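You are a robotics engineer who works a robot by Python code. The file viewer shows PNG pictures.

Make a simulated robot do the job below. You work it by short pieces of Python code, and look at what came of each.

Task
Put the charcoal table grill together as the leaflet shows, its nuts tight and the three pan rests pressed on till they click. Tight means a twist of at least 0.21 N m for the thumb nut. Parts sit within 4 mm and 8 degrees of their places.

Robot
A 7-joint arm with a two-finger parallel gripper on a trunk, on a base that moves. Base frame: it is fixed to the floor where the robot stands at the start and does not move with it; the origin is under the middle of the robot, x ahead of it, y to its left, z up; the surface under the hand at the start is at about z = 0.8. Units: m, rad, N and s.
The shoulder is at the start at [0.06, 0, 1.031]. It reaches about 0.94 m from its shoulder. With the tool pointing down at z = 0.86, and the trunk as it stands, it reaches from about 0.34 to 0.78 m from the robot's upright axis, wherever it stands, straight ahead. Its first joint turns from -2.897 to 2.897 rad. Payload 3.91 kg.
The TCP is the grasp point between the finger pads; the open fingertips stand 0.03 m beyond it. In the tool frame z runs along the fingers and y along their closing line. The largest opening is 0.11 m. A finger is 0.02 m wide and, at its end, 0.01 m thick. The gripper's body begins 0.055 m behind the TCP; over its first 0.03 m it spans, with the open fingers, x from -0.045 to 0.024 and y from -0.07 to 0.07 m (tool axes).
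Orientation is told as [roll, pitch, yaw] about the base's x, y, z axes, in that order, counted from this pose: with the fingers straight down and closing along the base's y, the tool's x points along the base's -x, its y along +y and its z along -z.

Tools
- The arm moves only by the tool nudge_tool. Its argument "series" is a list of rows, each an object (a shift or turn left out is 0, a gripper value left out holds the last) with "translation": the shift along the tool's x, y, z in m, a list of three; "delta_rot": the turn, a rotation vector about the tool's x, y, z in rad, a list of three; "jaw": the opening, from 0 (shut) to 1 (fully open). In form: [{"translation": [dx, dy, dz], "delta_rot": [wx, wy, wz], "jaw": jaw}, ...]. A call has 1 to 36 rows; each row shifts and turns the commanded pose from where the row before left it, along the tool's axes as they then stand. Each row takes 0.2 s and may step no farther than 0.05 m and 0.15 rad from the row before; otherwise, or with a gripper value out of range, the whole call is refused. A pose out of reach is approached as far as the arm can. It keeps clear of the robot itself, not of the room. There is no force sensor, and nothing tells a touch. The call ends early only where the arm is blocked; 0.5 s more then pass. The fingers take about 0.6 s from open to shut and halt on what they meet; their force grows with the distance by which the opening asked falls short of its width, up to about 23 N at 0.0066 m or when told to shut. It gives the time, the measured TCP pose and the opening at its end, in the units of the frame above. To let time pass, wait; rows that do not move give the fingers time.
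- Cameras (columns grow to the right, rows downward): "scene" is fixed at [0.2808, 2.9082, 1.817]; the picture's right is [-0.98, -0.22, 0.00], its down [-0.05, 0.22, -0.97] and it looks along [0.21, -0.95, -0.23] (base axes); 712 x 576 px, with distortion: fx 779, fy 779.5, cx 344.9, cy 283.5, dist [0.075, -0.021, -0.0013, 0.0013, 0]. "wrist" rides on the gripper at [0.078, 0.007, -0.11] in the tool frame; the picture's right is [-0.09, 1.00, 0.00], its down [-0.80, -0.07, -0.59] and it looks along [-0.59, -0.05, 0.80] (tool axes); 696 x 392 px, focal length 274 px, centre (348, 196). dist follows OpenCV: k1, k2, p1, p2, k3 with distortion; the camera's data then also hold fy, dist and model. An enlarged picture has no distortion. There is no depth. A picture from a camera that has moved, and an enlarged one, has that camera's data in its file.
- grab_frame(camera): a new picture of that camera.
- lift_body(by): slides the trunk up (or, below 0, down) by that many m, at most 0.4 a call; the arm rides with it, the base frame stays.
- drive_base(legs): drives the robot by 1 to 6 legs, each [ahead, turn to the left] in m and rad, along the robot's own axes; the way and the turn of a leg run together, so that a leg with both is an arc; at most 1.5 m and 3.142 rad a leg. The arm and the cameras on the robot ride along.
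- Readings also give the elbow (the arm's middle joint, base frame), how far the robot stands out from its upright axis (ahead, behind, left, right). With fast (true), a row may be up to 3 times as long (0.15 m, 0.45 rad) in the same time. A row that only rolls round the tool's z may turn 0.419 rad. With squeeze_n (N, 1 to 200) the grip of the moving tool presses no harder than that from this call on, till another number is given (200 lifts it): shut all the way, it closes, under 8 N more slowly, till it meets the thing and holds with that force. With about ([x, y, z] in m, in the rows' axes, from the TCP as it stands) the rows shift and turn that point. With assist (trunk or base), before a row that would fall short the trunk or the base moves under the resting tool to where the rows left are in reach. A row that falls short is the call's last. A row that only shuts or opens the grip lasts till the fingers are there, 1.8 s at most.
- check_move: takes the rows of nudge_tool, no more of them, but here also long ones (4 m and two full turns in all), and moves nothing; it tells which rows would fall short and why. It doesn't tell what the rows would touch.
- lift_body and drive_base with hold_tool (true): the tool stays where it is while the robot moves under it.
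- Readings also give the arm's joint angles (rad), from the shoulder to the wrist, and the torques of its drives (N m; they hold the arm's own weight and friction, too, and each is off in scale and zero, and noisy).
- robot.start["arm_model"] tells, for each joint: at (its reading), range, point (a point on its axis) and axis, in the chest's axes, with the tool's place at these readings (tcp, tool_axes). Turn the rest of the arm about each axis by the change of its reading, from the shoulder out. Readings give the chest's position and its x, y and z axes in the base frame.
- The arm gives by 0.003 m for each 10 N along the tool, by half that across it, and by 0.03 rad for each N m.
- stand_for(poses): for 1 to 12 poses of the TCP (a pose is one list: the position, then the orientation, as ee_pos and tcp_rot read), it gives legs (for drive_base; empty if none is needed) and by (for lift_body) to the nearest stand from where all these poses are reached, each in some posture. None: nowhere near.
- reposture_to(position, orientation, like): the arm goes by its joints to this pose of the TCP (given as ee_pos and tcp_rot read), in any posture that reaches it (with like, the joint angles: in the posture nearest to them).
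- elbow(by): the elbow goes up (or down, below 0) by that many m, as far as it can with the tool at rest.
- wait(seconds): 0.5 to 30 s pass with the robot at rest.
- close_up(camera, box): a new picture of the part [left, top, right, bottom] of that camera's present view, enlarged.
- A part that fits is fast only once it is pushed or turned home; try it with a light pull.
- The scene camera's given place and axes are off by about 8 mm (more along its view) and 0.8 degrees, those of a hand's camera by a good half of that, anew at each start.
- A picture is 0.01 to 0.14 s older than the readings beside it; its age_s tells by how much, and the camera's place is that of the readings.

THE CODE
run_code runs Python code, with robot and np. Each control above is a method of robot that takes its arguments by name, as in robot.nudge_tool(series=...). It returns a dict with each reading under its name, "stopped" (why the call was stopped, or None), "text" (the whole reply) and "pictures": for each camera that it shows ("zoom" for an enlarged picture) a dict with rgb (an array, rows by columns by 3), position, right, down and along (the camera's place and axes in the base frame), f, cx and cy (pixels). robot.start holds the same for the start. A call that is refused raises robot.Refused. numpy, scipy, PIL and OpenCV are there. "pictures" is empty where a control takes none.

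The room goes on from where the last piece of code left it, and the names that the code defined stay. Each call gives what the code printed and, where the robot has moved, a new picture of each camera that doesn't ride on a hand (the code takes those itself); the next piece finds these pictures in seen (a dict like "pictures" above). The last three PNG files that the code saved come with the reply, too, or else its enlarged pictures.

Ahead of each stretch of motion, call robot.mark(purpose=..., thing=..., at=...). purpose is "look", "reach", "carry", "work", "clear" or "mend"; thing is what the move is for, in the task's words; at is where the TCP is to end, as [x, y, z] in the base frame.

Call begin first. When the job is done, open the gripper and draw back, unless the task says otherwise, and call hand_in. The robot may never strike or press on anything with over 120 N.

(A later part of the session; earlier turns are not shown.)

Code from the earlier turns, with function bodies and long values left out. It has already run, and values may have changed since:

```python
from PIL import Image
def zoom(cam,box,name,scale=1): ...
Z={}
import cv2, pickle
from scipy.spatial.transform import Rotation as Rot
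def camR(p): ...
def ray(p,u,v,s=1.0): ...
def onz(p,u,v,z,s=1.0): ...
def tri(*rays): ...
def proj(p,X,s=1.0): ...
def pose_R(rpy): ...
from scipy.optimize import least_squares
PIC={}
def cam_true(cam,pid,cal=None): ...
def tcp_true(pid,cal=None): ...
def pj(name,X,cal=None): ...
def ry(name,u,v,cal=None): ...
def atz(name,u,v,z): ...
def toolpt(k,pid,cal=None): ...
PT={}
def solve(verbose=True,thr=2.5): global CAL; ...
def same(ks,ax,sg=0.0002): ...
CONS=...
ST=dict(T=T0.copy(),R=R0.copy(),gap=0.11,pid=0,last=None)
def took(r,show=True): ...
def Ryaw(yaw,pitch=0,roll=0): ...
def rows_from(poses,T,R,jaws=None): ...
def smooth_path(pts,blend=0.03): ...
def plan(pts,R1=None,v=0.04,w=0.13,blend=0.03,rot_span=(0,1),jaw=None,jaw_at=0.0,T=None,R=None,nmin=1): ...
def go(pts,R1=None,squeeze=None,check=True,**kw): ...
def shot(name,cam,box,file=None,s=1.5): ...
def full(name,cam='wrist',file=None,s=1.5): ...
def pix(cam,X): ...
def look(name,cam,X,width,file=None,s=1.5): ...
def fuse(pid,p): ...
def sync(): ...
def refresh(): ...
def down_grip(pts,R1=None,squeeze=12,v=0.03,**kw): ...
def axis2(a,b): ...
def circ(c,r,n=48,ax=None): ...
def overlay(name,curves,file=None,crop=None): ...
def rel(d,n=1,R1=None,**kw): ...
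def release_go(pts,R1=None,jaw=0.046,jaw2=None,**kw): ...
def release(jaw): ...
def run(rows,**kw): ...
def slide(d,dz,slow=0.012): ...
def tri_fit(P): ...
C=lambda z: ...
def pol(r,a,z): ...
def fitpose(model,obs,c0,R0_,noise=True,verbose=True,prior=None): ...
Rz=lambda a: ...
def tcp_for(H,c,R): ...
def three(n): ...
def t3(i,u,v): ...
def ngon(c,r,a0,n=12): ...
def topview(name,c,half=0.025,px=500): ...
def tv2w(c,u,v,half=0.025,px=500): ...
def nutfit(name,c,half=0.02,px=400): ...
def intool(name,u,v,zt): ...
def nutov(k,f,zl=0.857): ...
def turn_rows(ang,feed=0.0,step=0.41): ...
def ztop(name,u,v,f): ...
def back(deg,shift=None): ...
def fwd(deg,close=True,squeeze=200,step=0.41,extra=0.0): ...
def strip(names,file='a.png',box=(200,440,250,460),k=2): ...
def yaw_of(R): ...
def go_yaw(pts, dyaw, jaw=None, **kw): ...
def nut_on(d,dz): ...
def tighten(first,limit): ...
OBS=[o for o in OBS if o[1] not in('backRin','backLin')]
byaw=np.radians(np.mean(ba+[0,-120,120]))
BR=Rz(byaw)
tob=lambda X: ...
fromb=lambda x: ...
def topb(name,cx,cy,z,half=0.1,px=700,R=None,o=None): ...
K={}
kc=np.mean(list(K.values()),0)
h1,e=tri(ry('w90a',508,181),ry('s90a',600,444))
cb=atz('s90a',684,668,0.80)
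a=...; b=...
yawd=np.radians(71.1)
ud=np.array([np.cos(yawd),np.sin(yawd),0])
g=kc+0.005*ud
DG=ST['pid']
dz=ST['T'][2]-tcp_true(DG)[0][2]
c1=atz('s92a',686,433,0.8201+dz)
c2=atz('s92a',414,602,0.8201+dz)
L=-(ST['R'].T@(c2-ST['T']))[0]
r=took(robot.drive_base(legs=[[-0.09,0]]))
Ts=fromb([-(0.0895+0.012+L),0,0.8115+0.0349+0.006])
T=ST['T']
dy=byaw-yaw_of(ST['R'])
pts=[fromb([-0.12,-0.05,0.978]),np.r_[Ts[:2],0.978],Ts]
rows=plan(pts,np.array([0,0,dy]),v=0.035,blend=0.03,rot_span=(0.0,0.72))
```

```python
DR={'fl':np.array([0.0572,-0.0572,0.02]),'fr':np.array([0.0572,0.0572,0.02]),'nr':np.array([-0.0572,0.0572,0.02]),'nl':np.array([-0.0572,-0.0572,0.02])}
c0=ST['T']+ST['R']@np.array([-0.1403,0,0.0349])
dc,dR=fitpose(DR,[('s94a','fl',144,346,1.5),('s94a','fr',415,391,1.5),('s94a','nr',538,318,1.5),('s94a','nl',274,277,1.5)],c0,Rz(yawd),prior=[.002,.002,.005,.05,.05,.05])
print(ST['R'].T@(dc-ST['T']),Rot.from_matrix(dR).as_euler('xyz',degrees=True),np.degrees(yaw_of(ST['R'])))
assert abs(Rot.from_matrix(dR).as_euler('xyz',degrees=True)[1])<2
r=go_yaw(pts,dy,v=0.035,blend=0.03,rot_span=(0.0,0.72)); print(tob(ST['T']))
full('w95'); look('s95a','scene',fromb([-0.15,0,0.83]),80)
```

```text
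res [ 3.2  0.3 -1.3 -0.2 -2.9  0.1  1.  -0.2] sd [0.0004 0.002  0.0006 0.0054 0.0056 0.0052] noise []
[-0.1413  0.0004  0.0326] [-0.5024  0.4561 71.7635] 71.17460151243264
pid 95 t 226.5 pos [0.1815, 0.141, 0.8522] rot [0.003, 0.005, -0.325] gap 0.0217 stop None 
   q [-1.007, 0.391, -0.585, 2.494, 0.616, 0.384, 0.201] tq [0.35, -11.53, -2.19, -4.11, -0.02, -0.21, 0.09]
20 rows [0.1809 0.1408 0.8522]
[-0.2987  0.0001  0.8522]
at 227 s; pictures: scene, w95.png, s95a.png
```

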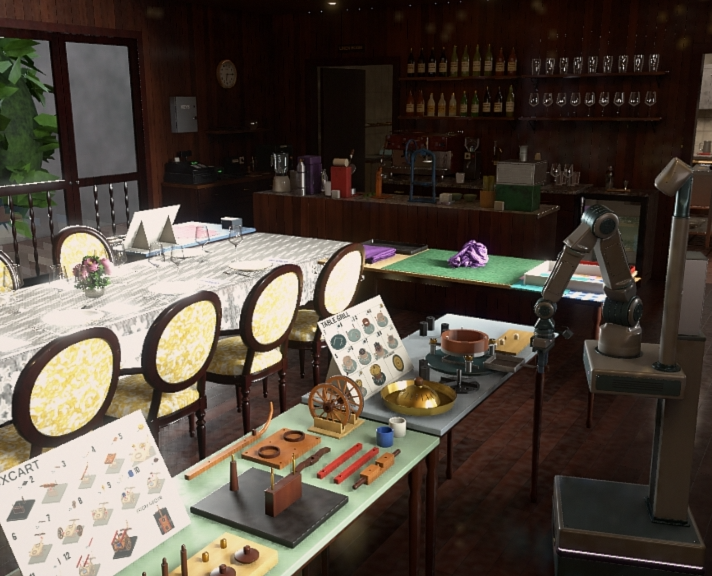

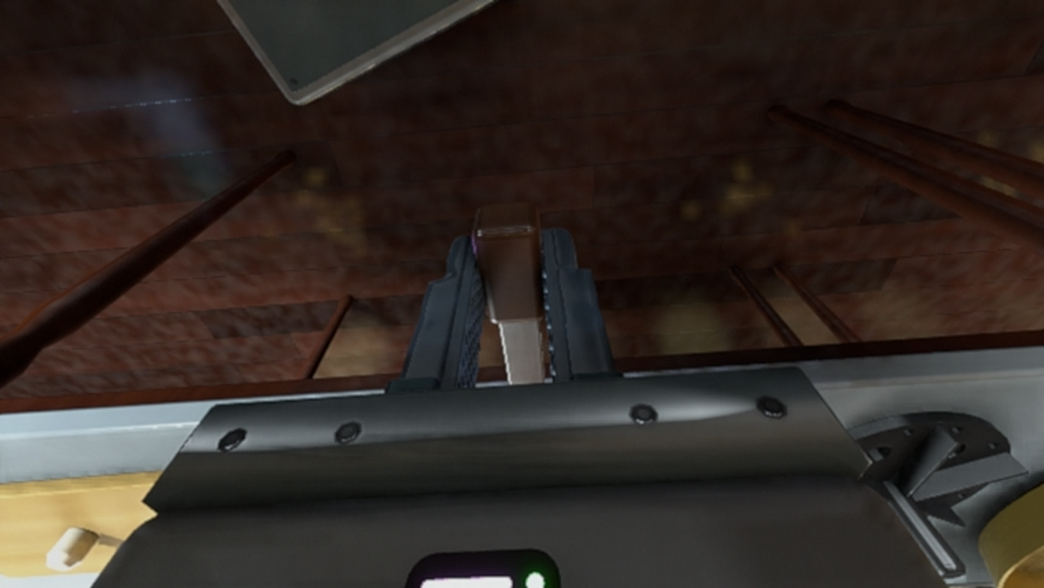

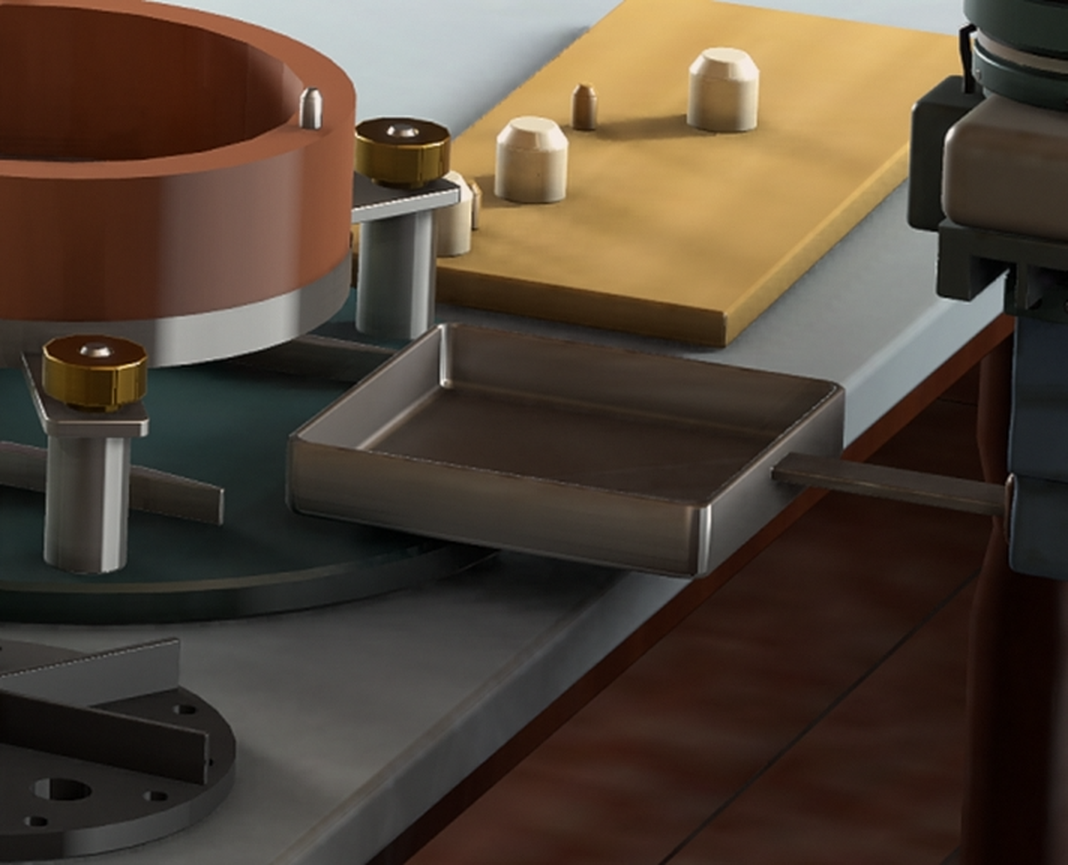

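```python
h=0.0578
DR={'fr':np.array([h,-h,0.02]),'fl':np.array([h,h,0.02]),'nl':np.array([-h,h,0.02]),'nr':np.array([-h,-h,0.02]),'flb':np.array([h,h,0.001]),'nlb':np.array([-h,h,0.001])}
c0=ST['T']+ST['R']@np.array([-0.1413,0.0004,0.034])
dc,dR=fitpose(DR,[('s95a','fl',291,436,1.5),('s95a','fr',442,323,1.5),('s95a','nr',843,386,1.5),('s95a','nl',706,505,1.5),('s95a','flb',289,508,2),('s95a','nlb',703,575,2)],c0,BR,prior=[.002,.002,.005,.05,.05,.05])
print(tob(dc),Rot.from_matrix(BR.T@dR).as_euler('xyz',degrees=True),ST['R'].T@(dc-ST['T']),np.degrees(yaw_of(ST['R'])-byaw))
def rect(c,R,hx,hy,z): return c+np.array([[hx,hy,z],[hx,-hy,z],[-hx,-hy,z],[-hx,hy,z],[hx,hy,z]])@R.T
overlay('s95a',[rect(dc,dR,0.0585,0.0585,0.02),rect(dc,dR,0.0585,0.0585,0.0)],'a.png')
look('w95a','wrist',ST['T']+ST['R']@np.array([-0.01,0,0.012]),200)
```

```text
res [ 2.2  1.5  0.  -0.  -1.4  0.1 -1.4  0.6  1.6 -1.9 -1.  -0.9] sd [0.0002 0.0019 0.0007 0.0035 0.0035 0.0032] noise []
[-0.1599  0.0018  0.8178] [0.5375 0.7431 0.851 ] [-0.139   0.0014  0.0337] 0.10252254623290533
at 227 s; pictures: a.png, w95a.png
```

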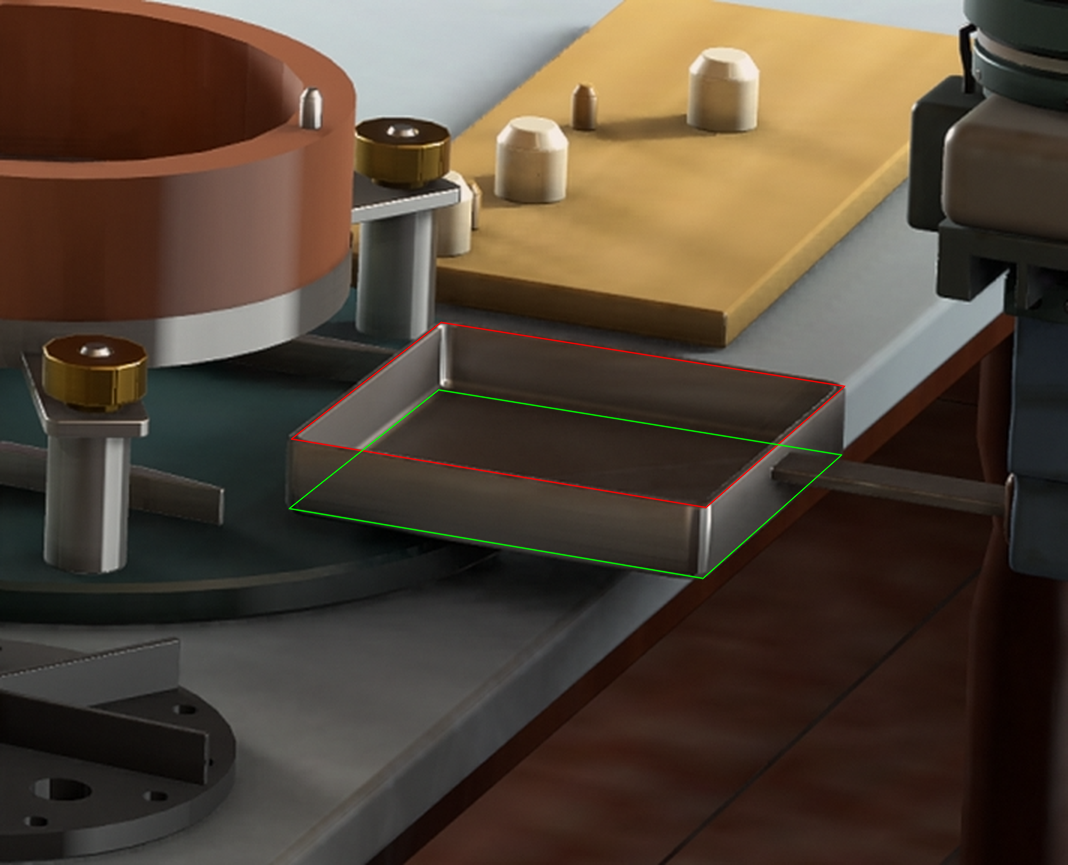

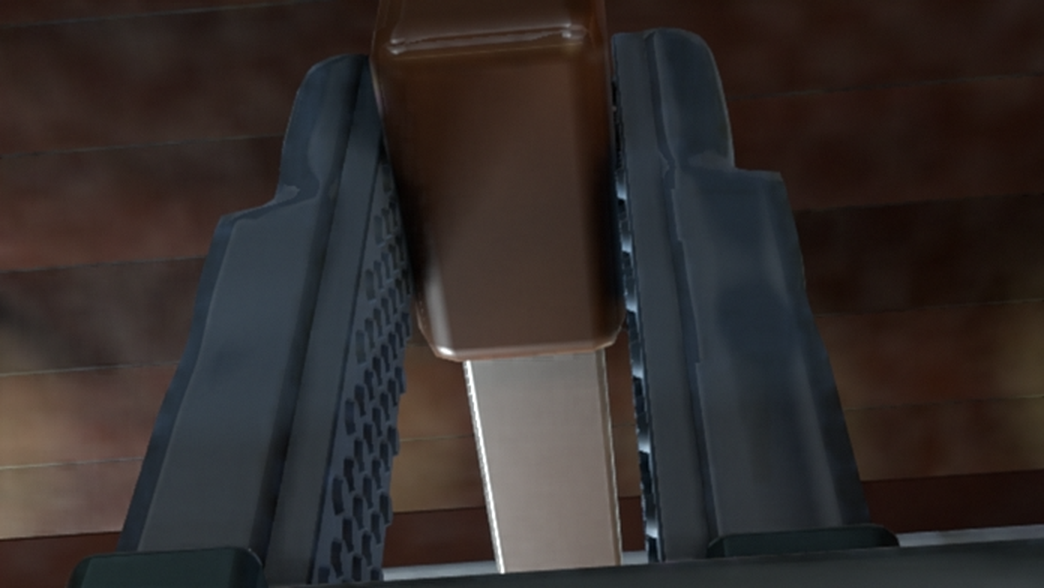

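```python
for e in (((464,366),(497,570)),((604,355),(621,562))):
    a,b=intool('w95a',*e[0],0.0171),intool('w95a',*e[1],0.0171); print(a,b,np.degrees(np.arctan2(b[1]-a[1],a[0]-b[0])))
drH=(ST['R'].T@(dc-ST['T']),ST['R'].T@dR)
Rgoal=BR@Rot.from_euler('xyz',[0.1,0.15,0.15],degrees=True).as_matrix()
T1,R1=tcp_for(drH,fromb([-0.14,0,0.8135]),Rgoal); T2,_=tcp_for(drH,fromb([-0.015,0,0.8130]),Rgoal)
print(tob(T1),tob(T2))
robot.mark(purpose='work',thing='slide the ash drawer in',at=[float(a) for a in T2])
r=go([T1,T2],R1,v=0.016,blend=0.008,rot_span=(0,0.12)); refresh(); print(tob(ST['T']))
full('w96'); look('s96a','scene',fromb([-0.04,0,0.83]),80)
```

```text
[-0.0236 -0.0078  0.0171] [-0.0579 -0.0078  0.0171] 0.06947742430192676
[-0.0235  0.008   0.0171] [-0.0579  0.008   0.0171] -0.05368025918731012
[-0.2792  0.0002  0.8464] [-0.1542  0.0002  0.8459]
pid 96 t 229.4 pos [0.3148, 0.0944, 0.8474] rot [-0.006, -0.014, -0.337] gap 0.0217 stop None 
   q [-0.705, 0.583, -0.564, 2.15, 0.578, 0.548, 0.051] tq [0.67, -16.48, -3.22, -4.7, 0.11, -0.07, 0.28]
[-0.1564 -0.      0.8471]
at 229 s; pictures: scene, w96.png, s96a.png
```

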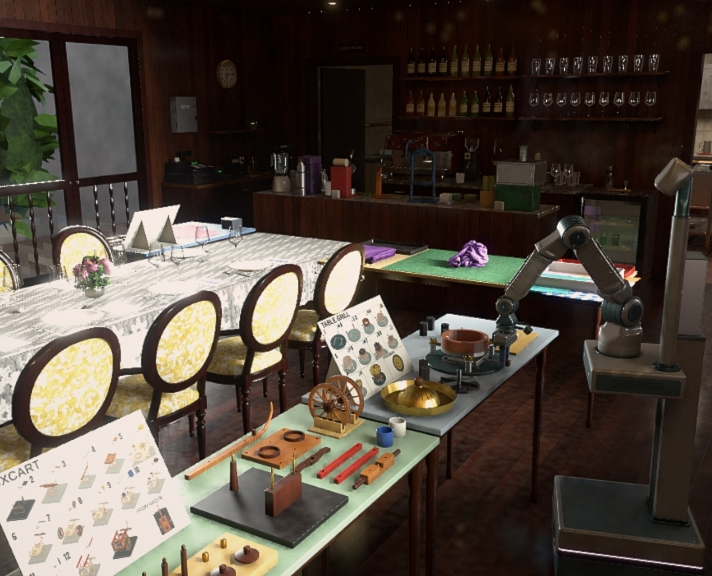

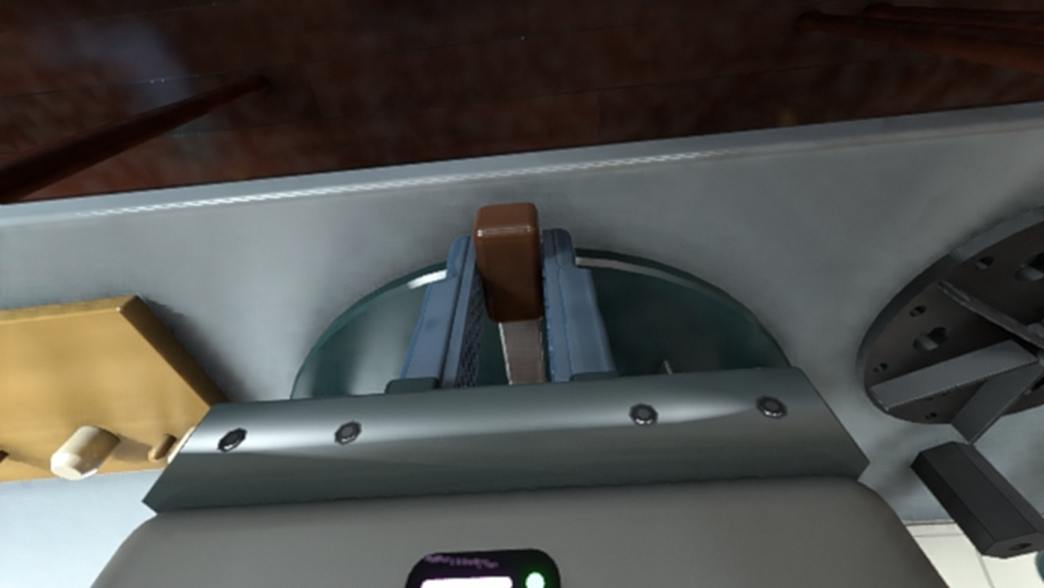

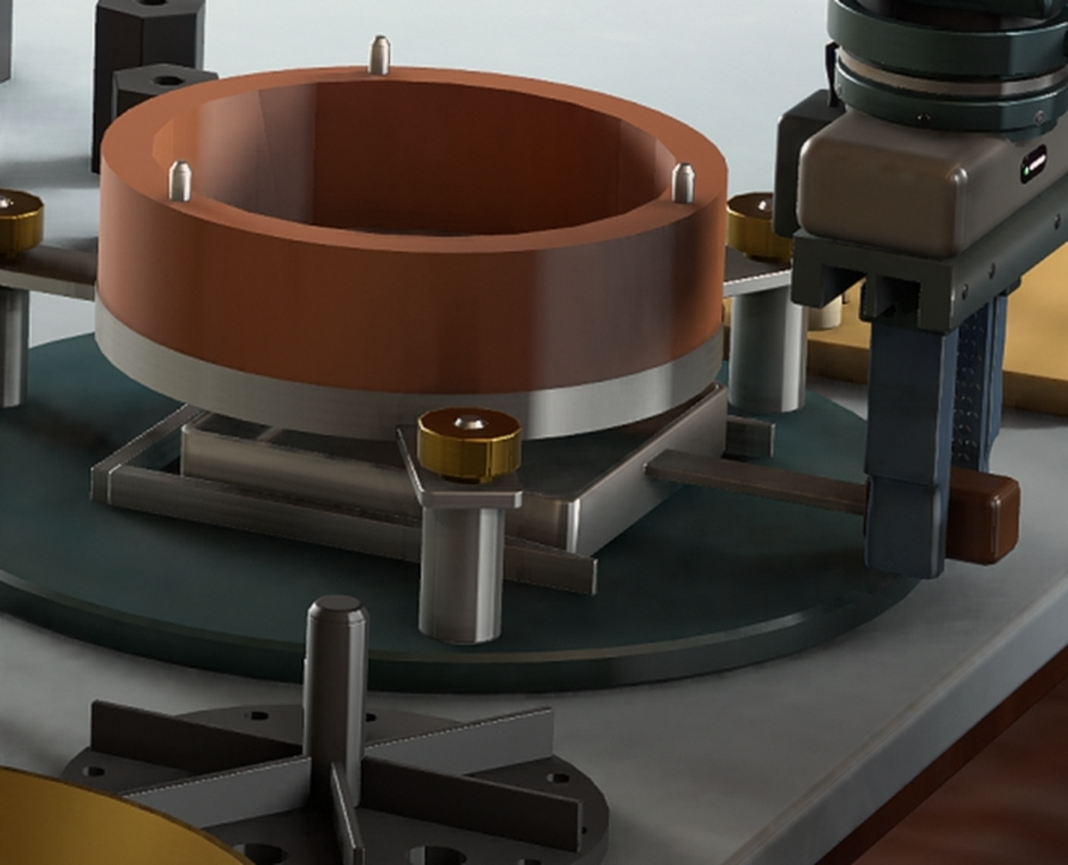

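```python
c0=ST['T']+ST['R']@np.array([-0.1403,0,0.034])
dc,dR=fitpose(DR,[('s96a','fl',182,430,1.5),('s96a','nr',725,386,1.5),('s96a','nl',577,502,1.5)],c0,ST['R']@np.diag([-1.,1,-1]),prior=[.002,.0007,.002,.01,.01,.004])
print(tob(dc),Rot.from_matrix(BR.T@dR).as_euler('xyz',degrees=True))
x=tob(dc); T=ST['T']; tb=tob(T)
Tg=fromb([tb[0]+(0.0015-x[0]),0,T[2]-0.0015])
r=go([Tg],Ryaw(byaw,-0.004,-0.002),v=0.007,nmin=4); refresh(); print(tob(ST['T']))
look('s97a','scene',fromb([-0.04,0,0.83]),80); look('s97b','scene',fromb([0.05,0.05,0.825]),36)
```

```text
res [ 4.2 -0.2  0.3 -0.2 -4.3  0.2] sd [0.0003 0.0007 0.0004 0.0052 0.0041 0.0032] noise []
[-0.0153 -0.0012  0.8137] [-0.1584 -0.3047 -0.0825]
pid 97 t 230.5 pos [0.3308, 0.0886, 0.8452] rot [0.0, -0.009, -0.334] gap 0.0218 stop None 
   q [-0.668, 0.607, -0.557, 2.103, 0.574, 0.576, 0.035] tq [1.65, -16.65, -3.34, -6.11, 0.26, -0.89, 0.04]
[-0.1405 -0.0002  0.8454]
at 231 s; pictures: scene, s97a.png, s97b.png
```

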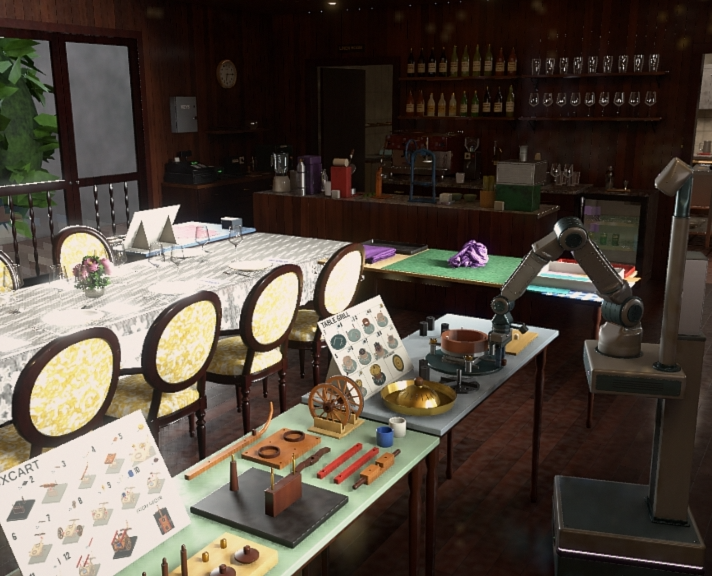

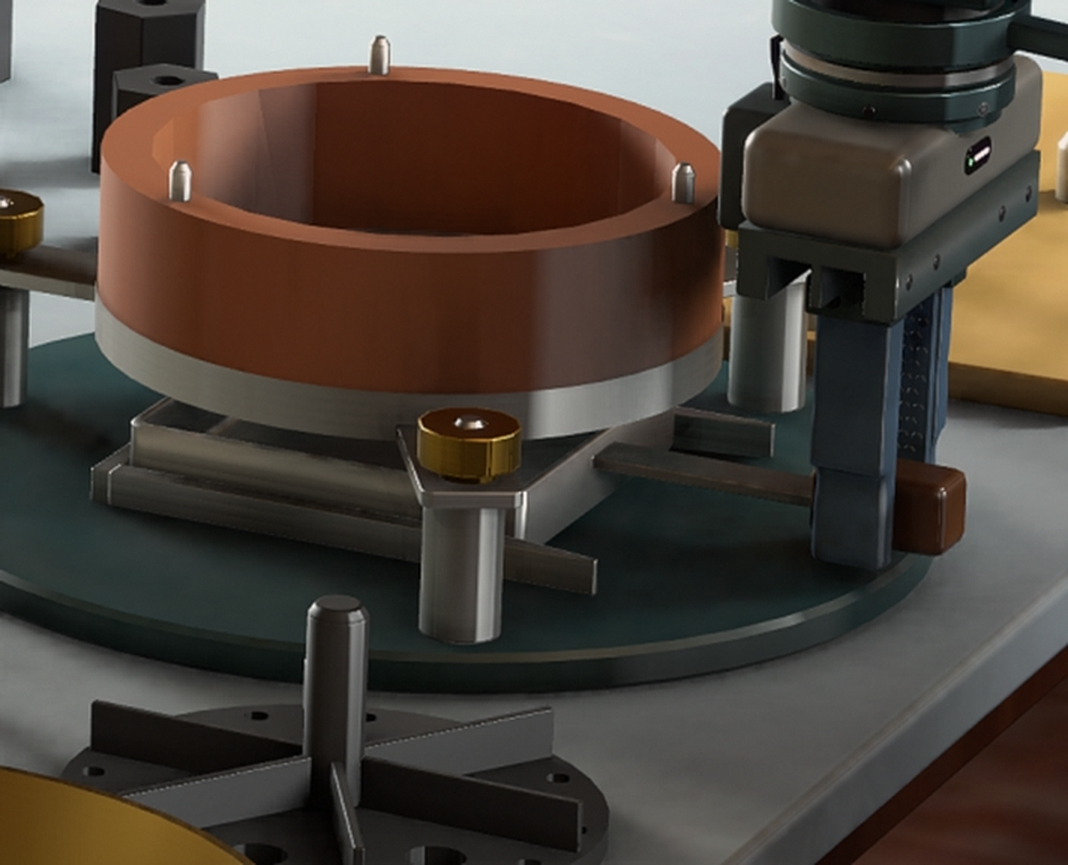

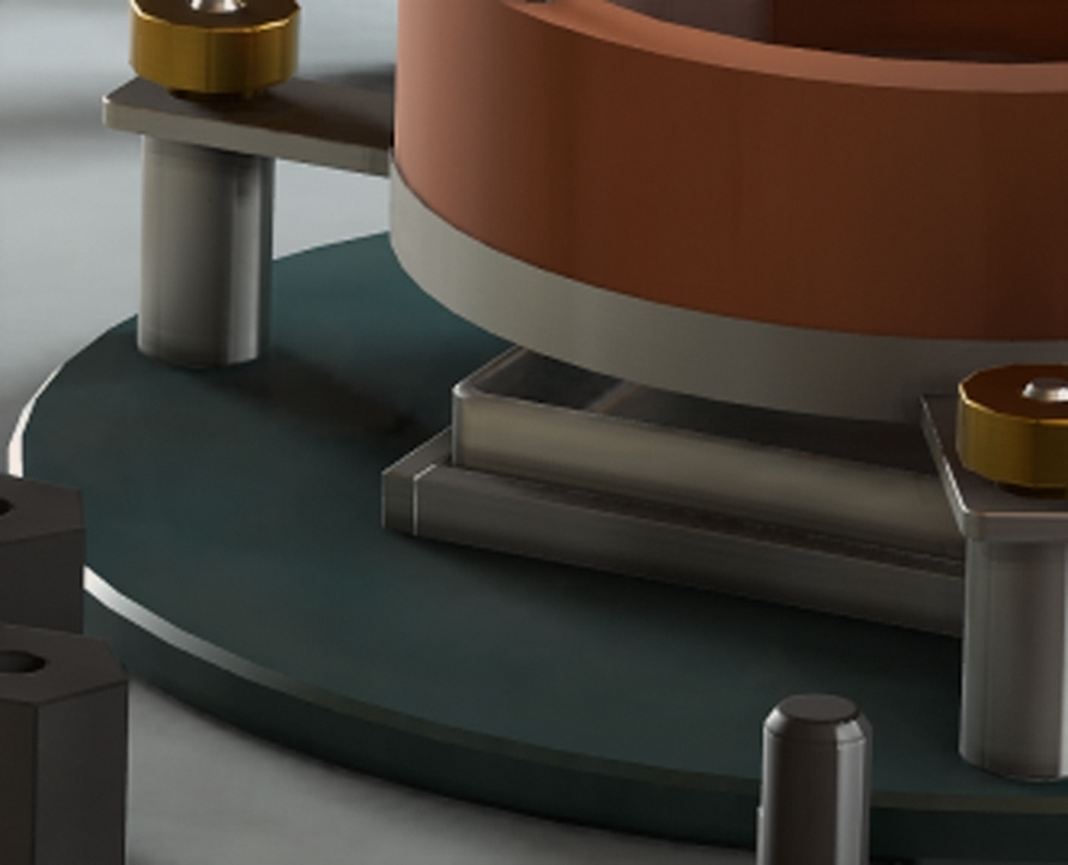

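```python
shot('leafA','scene',[335,325,395,375],'tmp.png',1.0)
shot('leafall','scene',[305,285,435,410],'tmp.png',1.5)
p=Z['leafall']
Image.open('tmp.png').save('a.png')
```

```text
at 231 s; pictures: tmp.png, a.png
```

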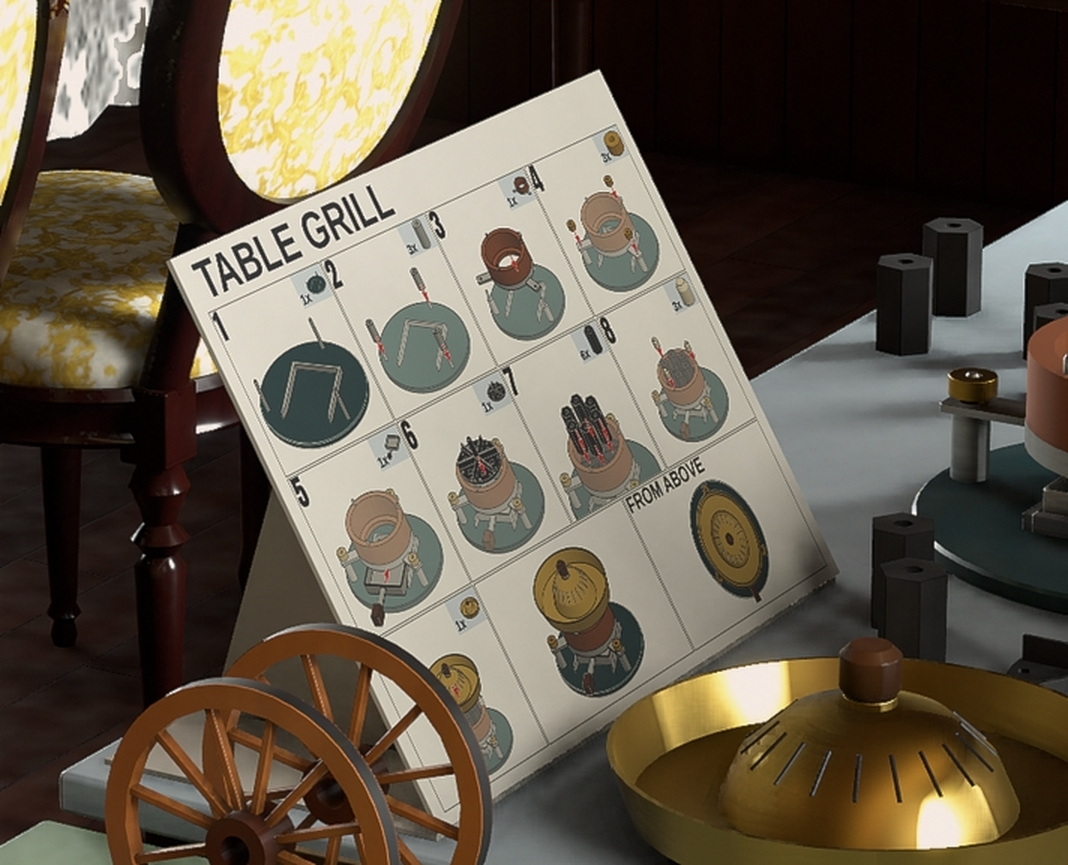

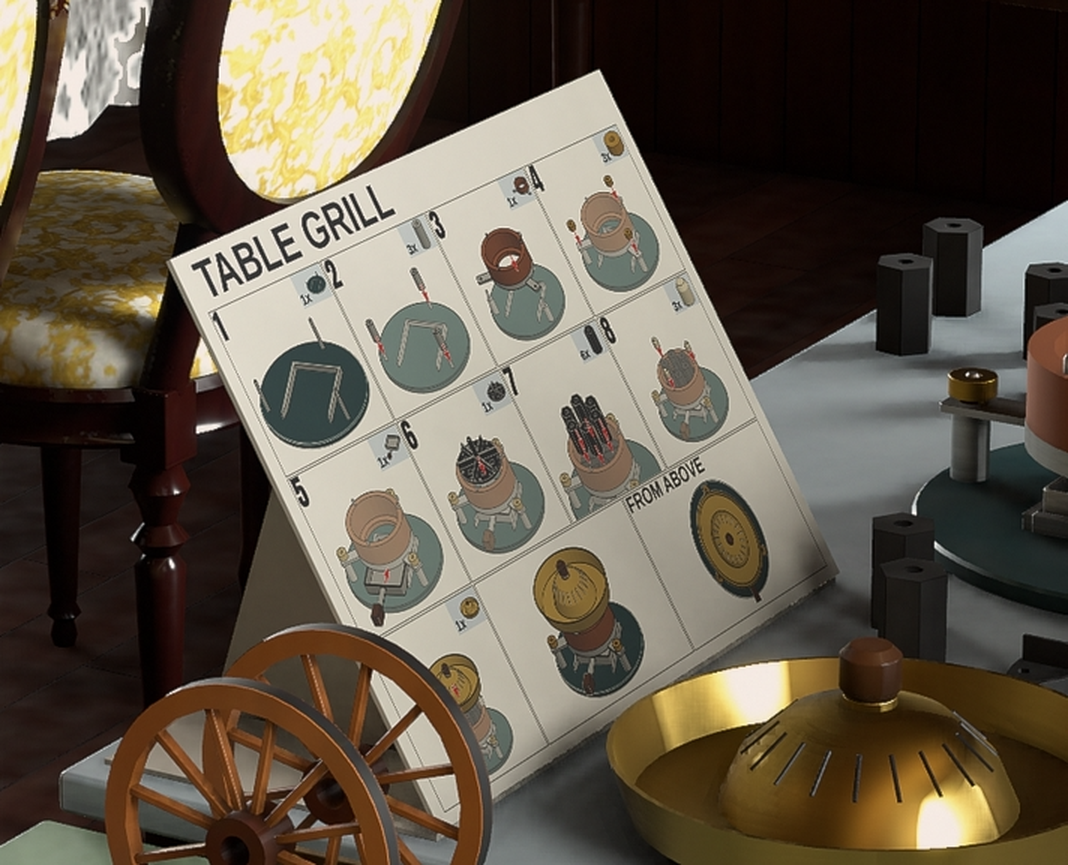

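```python
def leafpts(x):
    br=np.array([x[0],x[1],0.803]); a=np.array([-np.sin(x[2]),np.cos(x[2]),0]); b=np.array([np.cos(x[2])*np.cos(x[3]),np.sin(x[2])*np.cos(x[3]),np.sin(x[3])])
    return np.array([br+a*x[4]+b*x[5],br+b*x[5],br,br+a*x[4]])
s_=least_squares(lambda x:(pj('leafall',leafpts(x))-np.array([[169,260],[599,69],[838,572],[443,838]])).ravel(),[0.64,0.157,-0.33,1.0,0.42,0.3]); LF=leafpts(s_.x); print(s_.x,s_.fun,LF)
def leafview(name,u0,u1,v0,v1,px=1000):
    p,cam,pid,s=PIC[name]; W,H=s_.x[4],s_.x[5]; h=int(px*(v1-v0)*H/((u1-u0)*W))
    U,V=np.meshgrid(np.linspace(u0,u1,px),np.linspace(v0,v1,h))
    X=LF[0]+U[...,None]*(LF[1]-LF[0])+V[...,None]*(LF[3]-LF[0])
    uv=(pj(name,X)+0.5)/s-0.5
    return cv2.remap(p['rgb'],uv[...,0].astype(np.float32),uv[...,1].astype(np.float32),cv2.INTER_CUBIC)
shot('leafB','scene',[350,322,410,372],'tmp.png',1.0)
Image.fromarray(leafview('leafB',0.25,0.98,0.38,0.70,1400)).save('a.png')
```

```text
[ 0.6404  0.1526 -0.321   1.0495  0.4248  0.3019] [ 0.9548  1.2642 -1.0647 -1.4458  1.0461  0.9064 -0.9377 -0.7894] [[0.9171 0.5083 1.0648]
 [0.7831 0.1052 1.0648]
 [0.6404 0.1526 0.803 ]
 [0.7744 0.5557 0.803 ]]
at 231 s; pictures: tmp.png, a.png
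```

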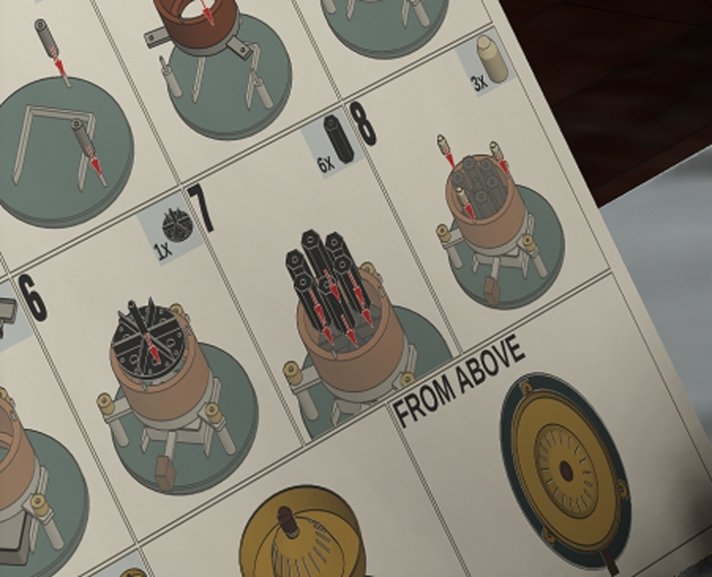

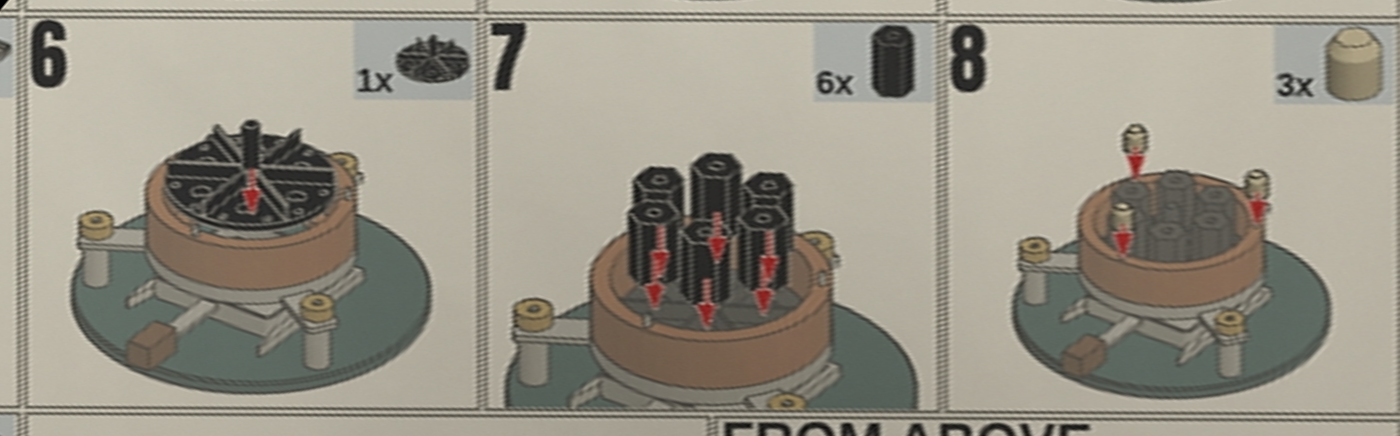

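```python
gp=PT['gratepost']; print(gp)
a=np.hstack([topview('w26',np.r_[gp[:2],0.806],0.08,640),topview('w26',np.r_[gp[:2],0.820],0.08,640)]); Image.fromarray(a).save('a.png')
for k,u,v in(('a',958,214),('b',133,388),('c',336,35)):
    X=atz('w17c',u,v,0.820); print(X,np.linalg.norm((X-gp)[:2]),np.degrees(np.arctan2(*(X-gp)[1::-1])))
print(tri(ry('w17c',133,388),ry('s96a',551,709)), tri(ry('w17c',336,35),ry('s96a',580,803)))
```

```text
[0.4636 0.2974 0.8619]
[0.4515 0.3676 0.82  ] 0.07122933098414116 99.77419827136272
[0.4766 0.2296 0.82  ] 0.06906250205398329 -79.18085809703433
[0.4106 0.2542 0.82  ] 0.06842308274870698 -140.81163585527165
(array([0.4331, 0.2263, 0.8293]), [0.02845778093290188, 0.028457780932901865]) (array([0.4084, 0.2627, 0.8014]), [0.008321751072964395, 0.008321751072964364])
at 231 s; pictures: a.png
```

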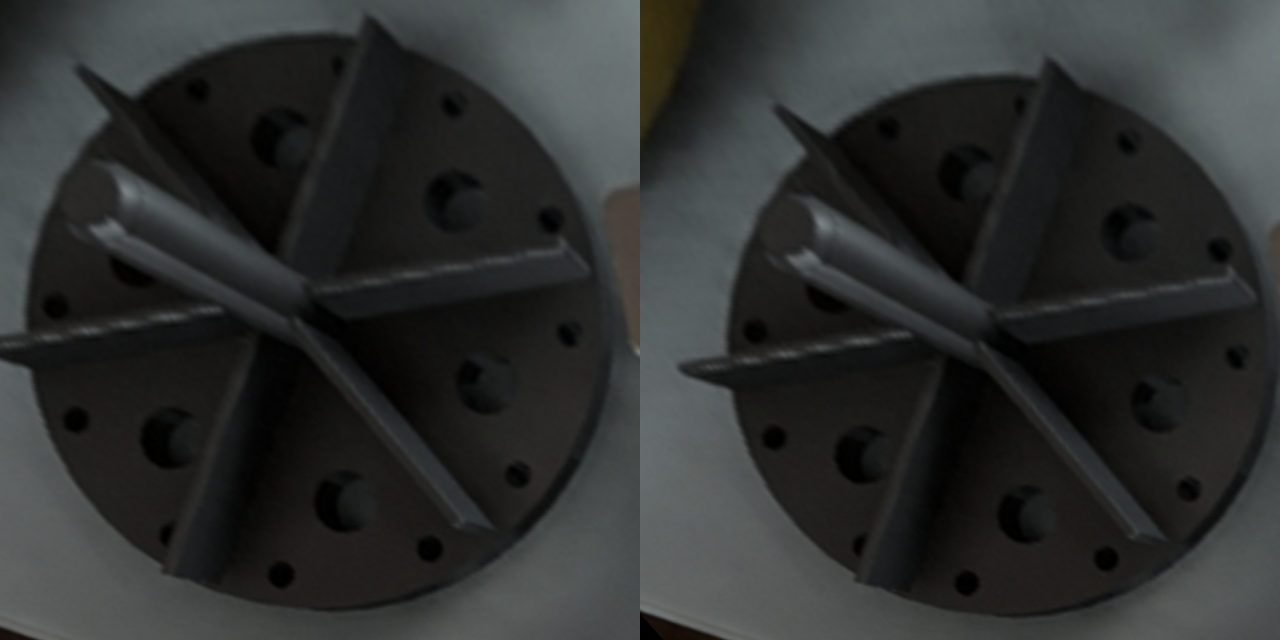

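```python
robot.mark(purpose='clear',thing='ash drawer',at=[0.33,0.10,0.975])
release(0.044); refresh(); T=ST['T']
r=go([T+BR@np.array([-0.004,0,0.04]),[T[0]-0.005,T[1]+0.02,0.975]],Ryaw(byaw),v=0.035,nmin=4); refresh()
look('s99a','scene',fromb([-0.04,0,0.83]),80)
robot.mark(purpose='reach',thing='grate',at=[gp[0],gp[1],0.865])
r=took(robot.drive_base(legs=[[0.14,0]])); refresh(); print(r['robot x, y, heading'],ST['T'])
full('w100')
r=go([[gp[0],gp[1]-0.01,0.972],[gp[0],gp[1],0.905]],Ryaw(byaw),v=0.04,blend=0.04); refresh(); print(ST['T'])
full('w101'); look('w101a','wrist',gp+[0,0,-0.02],230)
```

```text
pid 98 t 231.1 pos [0.3326, 0.0883, 0.8455] rot [-0.008, -0.004, -0.333] gap 0.0436 stop None 
   q [-0.665, 0.614, -0.557, 2.094, 0.571, 0.585, 0.037] tq [0.2, -15.5, -2.86, -4.41, 0.09, 0.15, 0.07]
pid 99 t 232.8 pos [0.3279, 0.1091, 0.9752] rot [0.002, -0.002, -0.327] gap 0.0436 stop None 
   q [-0.876, 0.372, -0.745, 2.011, 0.33, 0.88, 0.279] tq [0.72, -12.0, -2.05, -6.42, 0.22, -0.01, 0.0]
pid 100 t 234.3 pos [0.4685, 0.1065, 0.9748] rot [0.002, 0.0, -0.33] gap 0.0436 stop None 
   q [-0.876, 0.372, -0.744, 2.011, 0.33, 0.878, 0.278] tq [0.62, -12.43, -2.32, -6.13, 0.06, 0.1, 0.05]
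[-0.0108, -0.001, -0.0] [0.4694 0.1069 0.9744]
pid 101 t 236.2 pos [0.4637, 0.2983, 0.904] rot [0.002, 0.0, -0.332] gap 0.0436 stop None 
   q [-1.065, 0.639, -0.585, 1.799, 0.461, 0.841, 0.583] tq [0.91, -17.75, -2.91, -5.54, 0.15, -0.01, 0.04]
[0.4632 0.2988 0.9048]
at 236 s; pictures: scene, w100.png, w101.png, w101a.png
```

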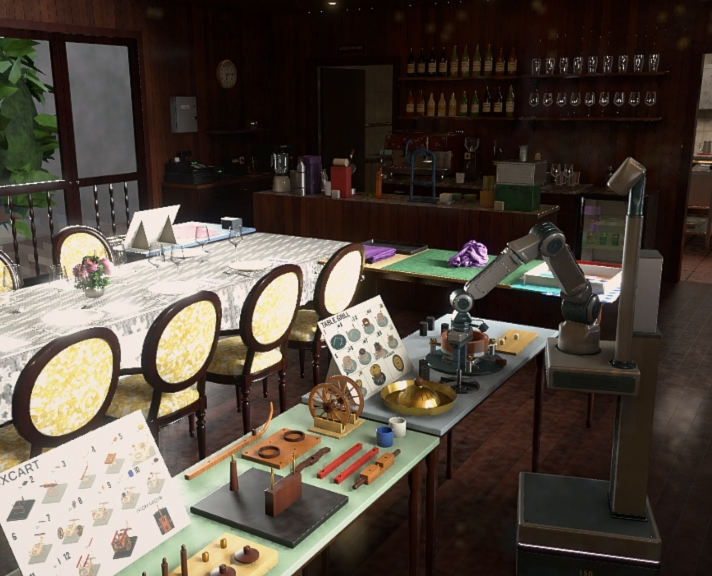

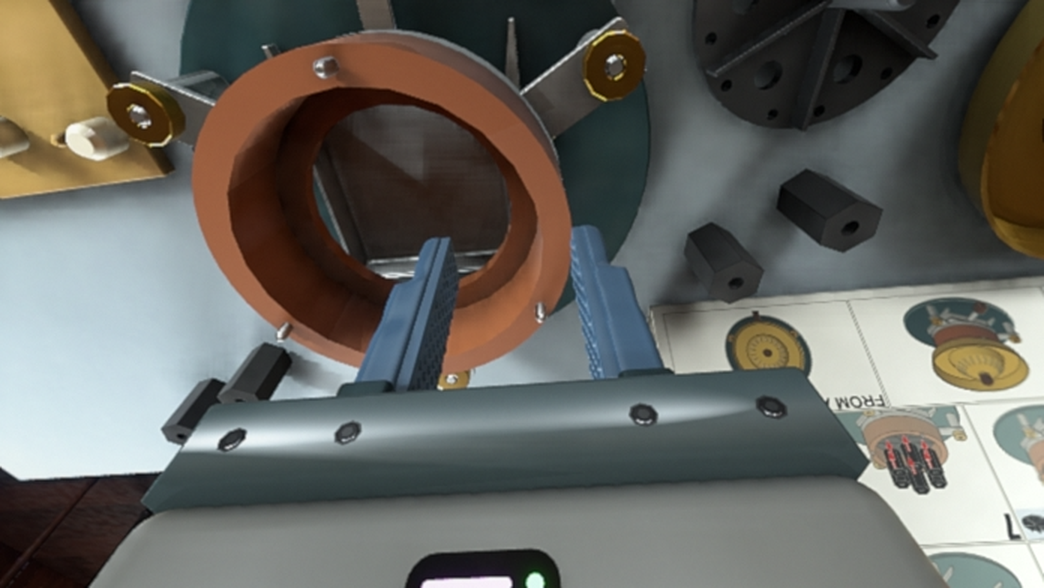

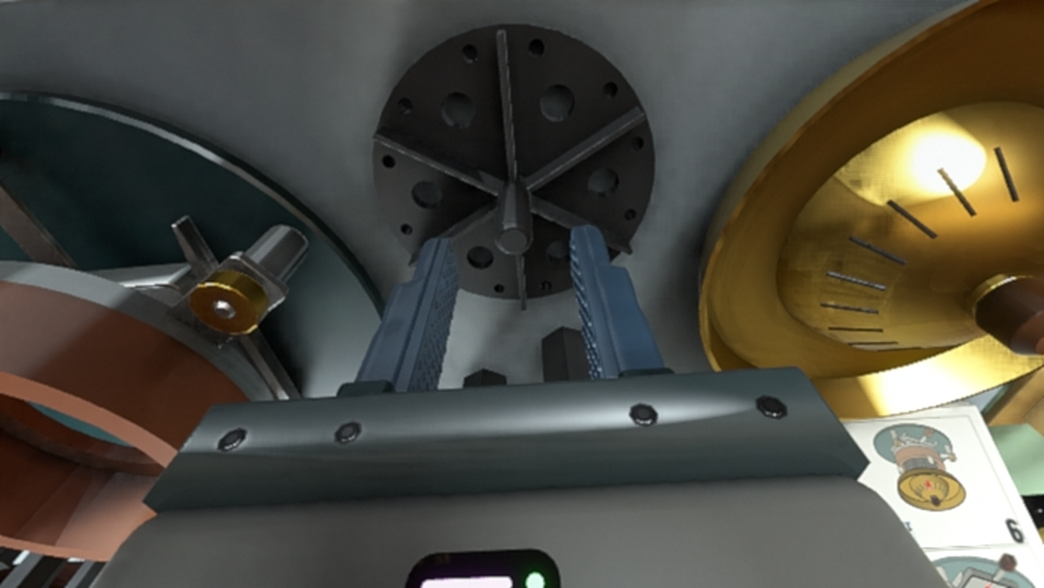

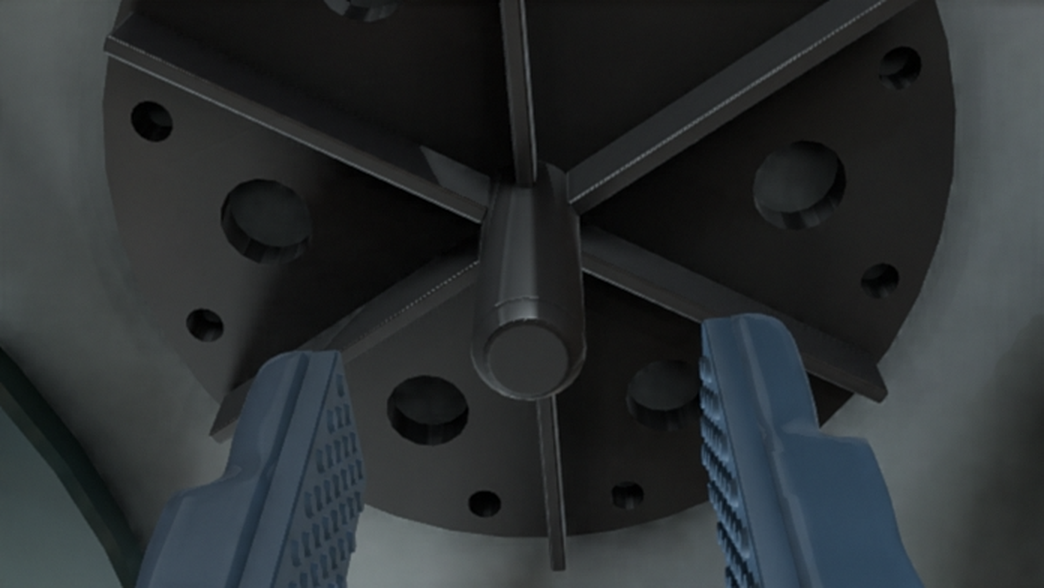

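```python
OBS+=[('w101a','gratepost',528,358,2),('w101','studL',225,310,1.2),('w100','studL',614,66,1.2),('w100','studR',139,117,1.2),('w100','studF',454,379,1.5),
      ('w100','coal5',736,283,1.2),('w100','coal6',850,228,1.2),
      ('w100','PN',321,67,1.5),('w100','PL',541,318,1.5),('w100','PR',280,337,1.5),('s97a','PN',684,164,2),('s97a','PL',180,162,2),('s97a','PR',380,37,2),
      ('s76a','PN',376,392,2),('s61a','PL',866,399,2),('w90','PL',985,533,2),('s34a','PN',911,5,3),
      ('s90a','coal5',773,835,2),('s61a','coal2',314,88,2),('s61a','coal3',815,117,2),('s61a','coal4',845,258,2),('w100','coal3',176,434,2),('w100','coal4',232,397,3)]
CONS[7]=same(['coal5','coal6','coal3','coal1','coal2','coal4'],2); CONS.append(same(['PN','PL','PR'],2))
sd=solve(); sync(); gp=PT['gratepost']
for k in('gratepost','PN','PL','PR','coal1','coal2','coal3','coal4','coal5','coal6'): print(k,PT[k],sd[k])
print(tri_fit([PT[k] for k in('PN','PL','PR')]),tri_fit([PT[k] for k in('studF','studL','studR')]))
for u,v in((104,45),(884,396),(560,570),(213,434)):
    X=atz('w101a',u,v,0.820); print(np.linalg.norm((X-gp)[:2]),np.degrees(np.arctan2(*(X-gp)[1::-1]))%60)
for u,v in((267,222),(799,185),(428,410)):
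    X=atz('w101a',u,v,0.806); print('hole',np.linalg.norm((X-gp)[:2]),np.degrees(np.arctan2(*(X-gp)[1::-1]))%60)
```

```text
scene [ 0.0038 -0.0097 -0.0179 -0.0072 -0.0032  0.0024] sd [0.0027 0.003  0.003  0.0009 0.0008 0.0009]
wrist [0.0031 0.0028 0.0039 0.0026 0.0042 0.007 ] sd [0.0002 0.0002 0.0002 0.0013 0.0009 0.0008]
rms 0.6457601982994015
  big ('s4a', 'fRon', 589, 425, 3) [-7.5368  0.0814]
  big ('w100', 'coal3', 176, 434, 2) [5.3737 2.1577]
  big ('w100', 'coal4', 232, 397, 3) [8.752  4.7079]
gratepost [0.464  0.2977 0.8615] [0.0004 0.0004 0.0005]
PN [0.3877 0.0711 0.9174] [0.0003 0.0007 0.0004]
PL [0.5255 0.0981 0.9174] [0.0004 0.0008 0.0004]
PR [ 0.4798 -0.0335  0.9174] [0.0006 0.0012 0.0004]
coal1 [ 0.6382 -0.3531  0.8544] [0.0008 0.001  0.0004]
coal2 [ 0.6577 -0.2671  0.8544] [0.0006 0.002  0.0004]
coal3 [ 0.5676 -0.2687  0.8544] [0.0005 0.0018 0.0004]
coal4 [ 0.5541 -0.1834  0.8544] [0.0005 0.0017 0.0004]
coal5 [0.5993 0.2125 0.8544] [0.0004 0.0007 0.0004]
coal6 [0.586  0.2816 0.8545] [0.0007 0.0007 0.0004]
(array([0.4643, 0.0452, 0.9174]), array([0.0809, 0.0808, 0.0802]), array([161.3462,  40.827 , -78.8768])) (array([0.4638, 0.0445, 0.8724]), array([0.13  , 0.1299, 0.1299]), array([ -18.7943,  101.2044, -138.8462]))
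0.07001914142755639 40.34701244008332
0.07017088076765585 39.72259469808905
0.07058470593620844 40.058235791533335
0.06958467857574469 39.327773435824014
hole 0.04614776764462547 10.377401583575832
hole 0.04622429644456644 9.332332998882904
hole 0.046580281366507076 10.136643008318508
at 236 s; pictures: none, as the robot has not moved
```

```python
OBS=[o for o in OBS if (o[0],o[1]) not in(('w100','coal3'),('w100','coal4'))]
sd=solve(False); sync(); gp=PT['gratepost']
pcen=(tri_fit([PT[k] for k in('PN','PL','PR')])[0]+tri_fit([PT[k] for k in('studF','studL','studR')])[0])/2; print(pcen)
r=down_grip([[gp[0],gp[1],0.861]],Ryaw(byaw),nmin=4,v=0.02,squeeze=200); print(ST['T'])
full('w102'); zg=ST['T'][2]; goff=ST['R'].T@(gp-ST['T']); print(goff)
if 0.012<r['finger_gap']<0.02:
    T=ST['T']; Rg=Ryaw(yaw_of(ST['R'])+np.radians(1.3))
    Tt=np.r_[pcen[:2],zg+0.119]-Rg@np.array([goff[0],0,0])
    robot.mark(purpose='carry',thing='grate into the pot',at=[Tt[0],Tt[1],zg+0.062])
    r=go([[T[0],T[1],zg+0.145],[Tt[0],Tt[1],zg+0.145],Tt],Rg,v=0.04,blend=0.03); refresh(); print(ST['T'])
    full('w103'); look('s103a','scene',np.r_[pcen[:2],0.92],60)
```

```text
[0.4641 0.0448 0.895 ]
pid 102 t 238.2 pos [0.4631, 0.2976, 0.8594] rot [-0.001, 0.002, -0.323] gap 0.0159 stop None 
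   q [-1.023, 0.714, -0.531, 1.815, 0.504, 0.754, 0.543] tq [0.7, -18.74, -3.07, -5.09, 0.05, 0.12, 0.01]
[0.4644 0.2979 0.8598]
[ 0.0003 -0.0004 -0.0018]
pid 103 t 241.4 pos [0.4645, 0.0458, 0.9803] rot [-0.003, 0.002, -0.3] gap 0.0159 stop None 
   q [-0.791, 0.333, -0.798, 2.053, 0.305, 0.878, 0.12] tq [0.59, -14.47, -2.86, -8.87, 0.01, 0.16, 0.09]
[0.465  0.0453 0.9804]
at 241 s; pictures: scene, w102.png, w103.png, s103a.png
```

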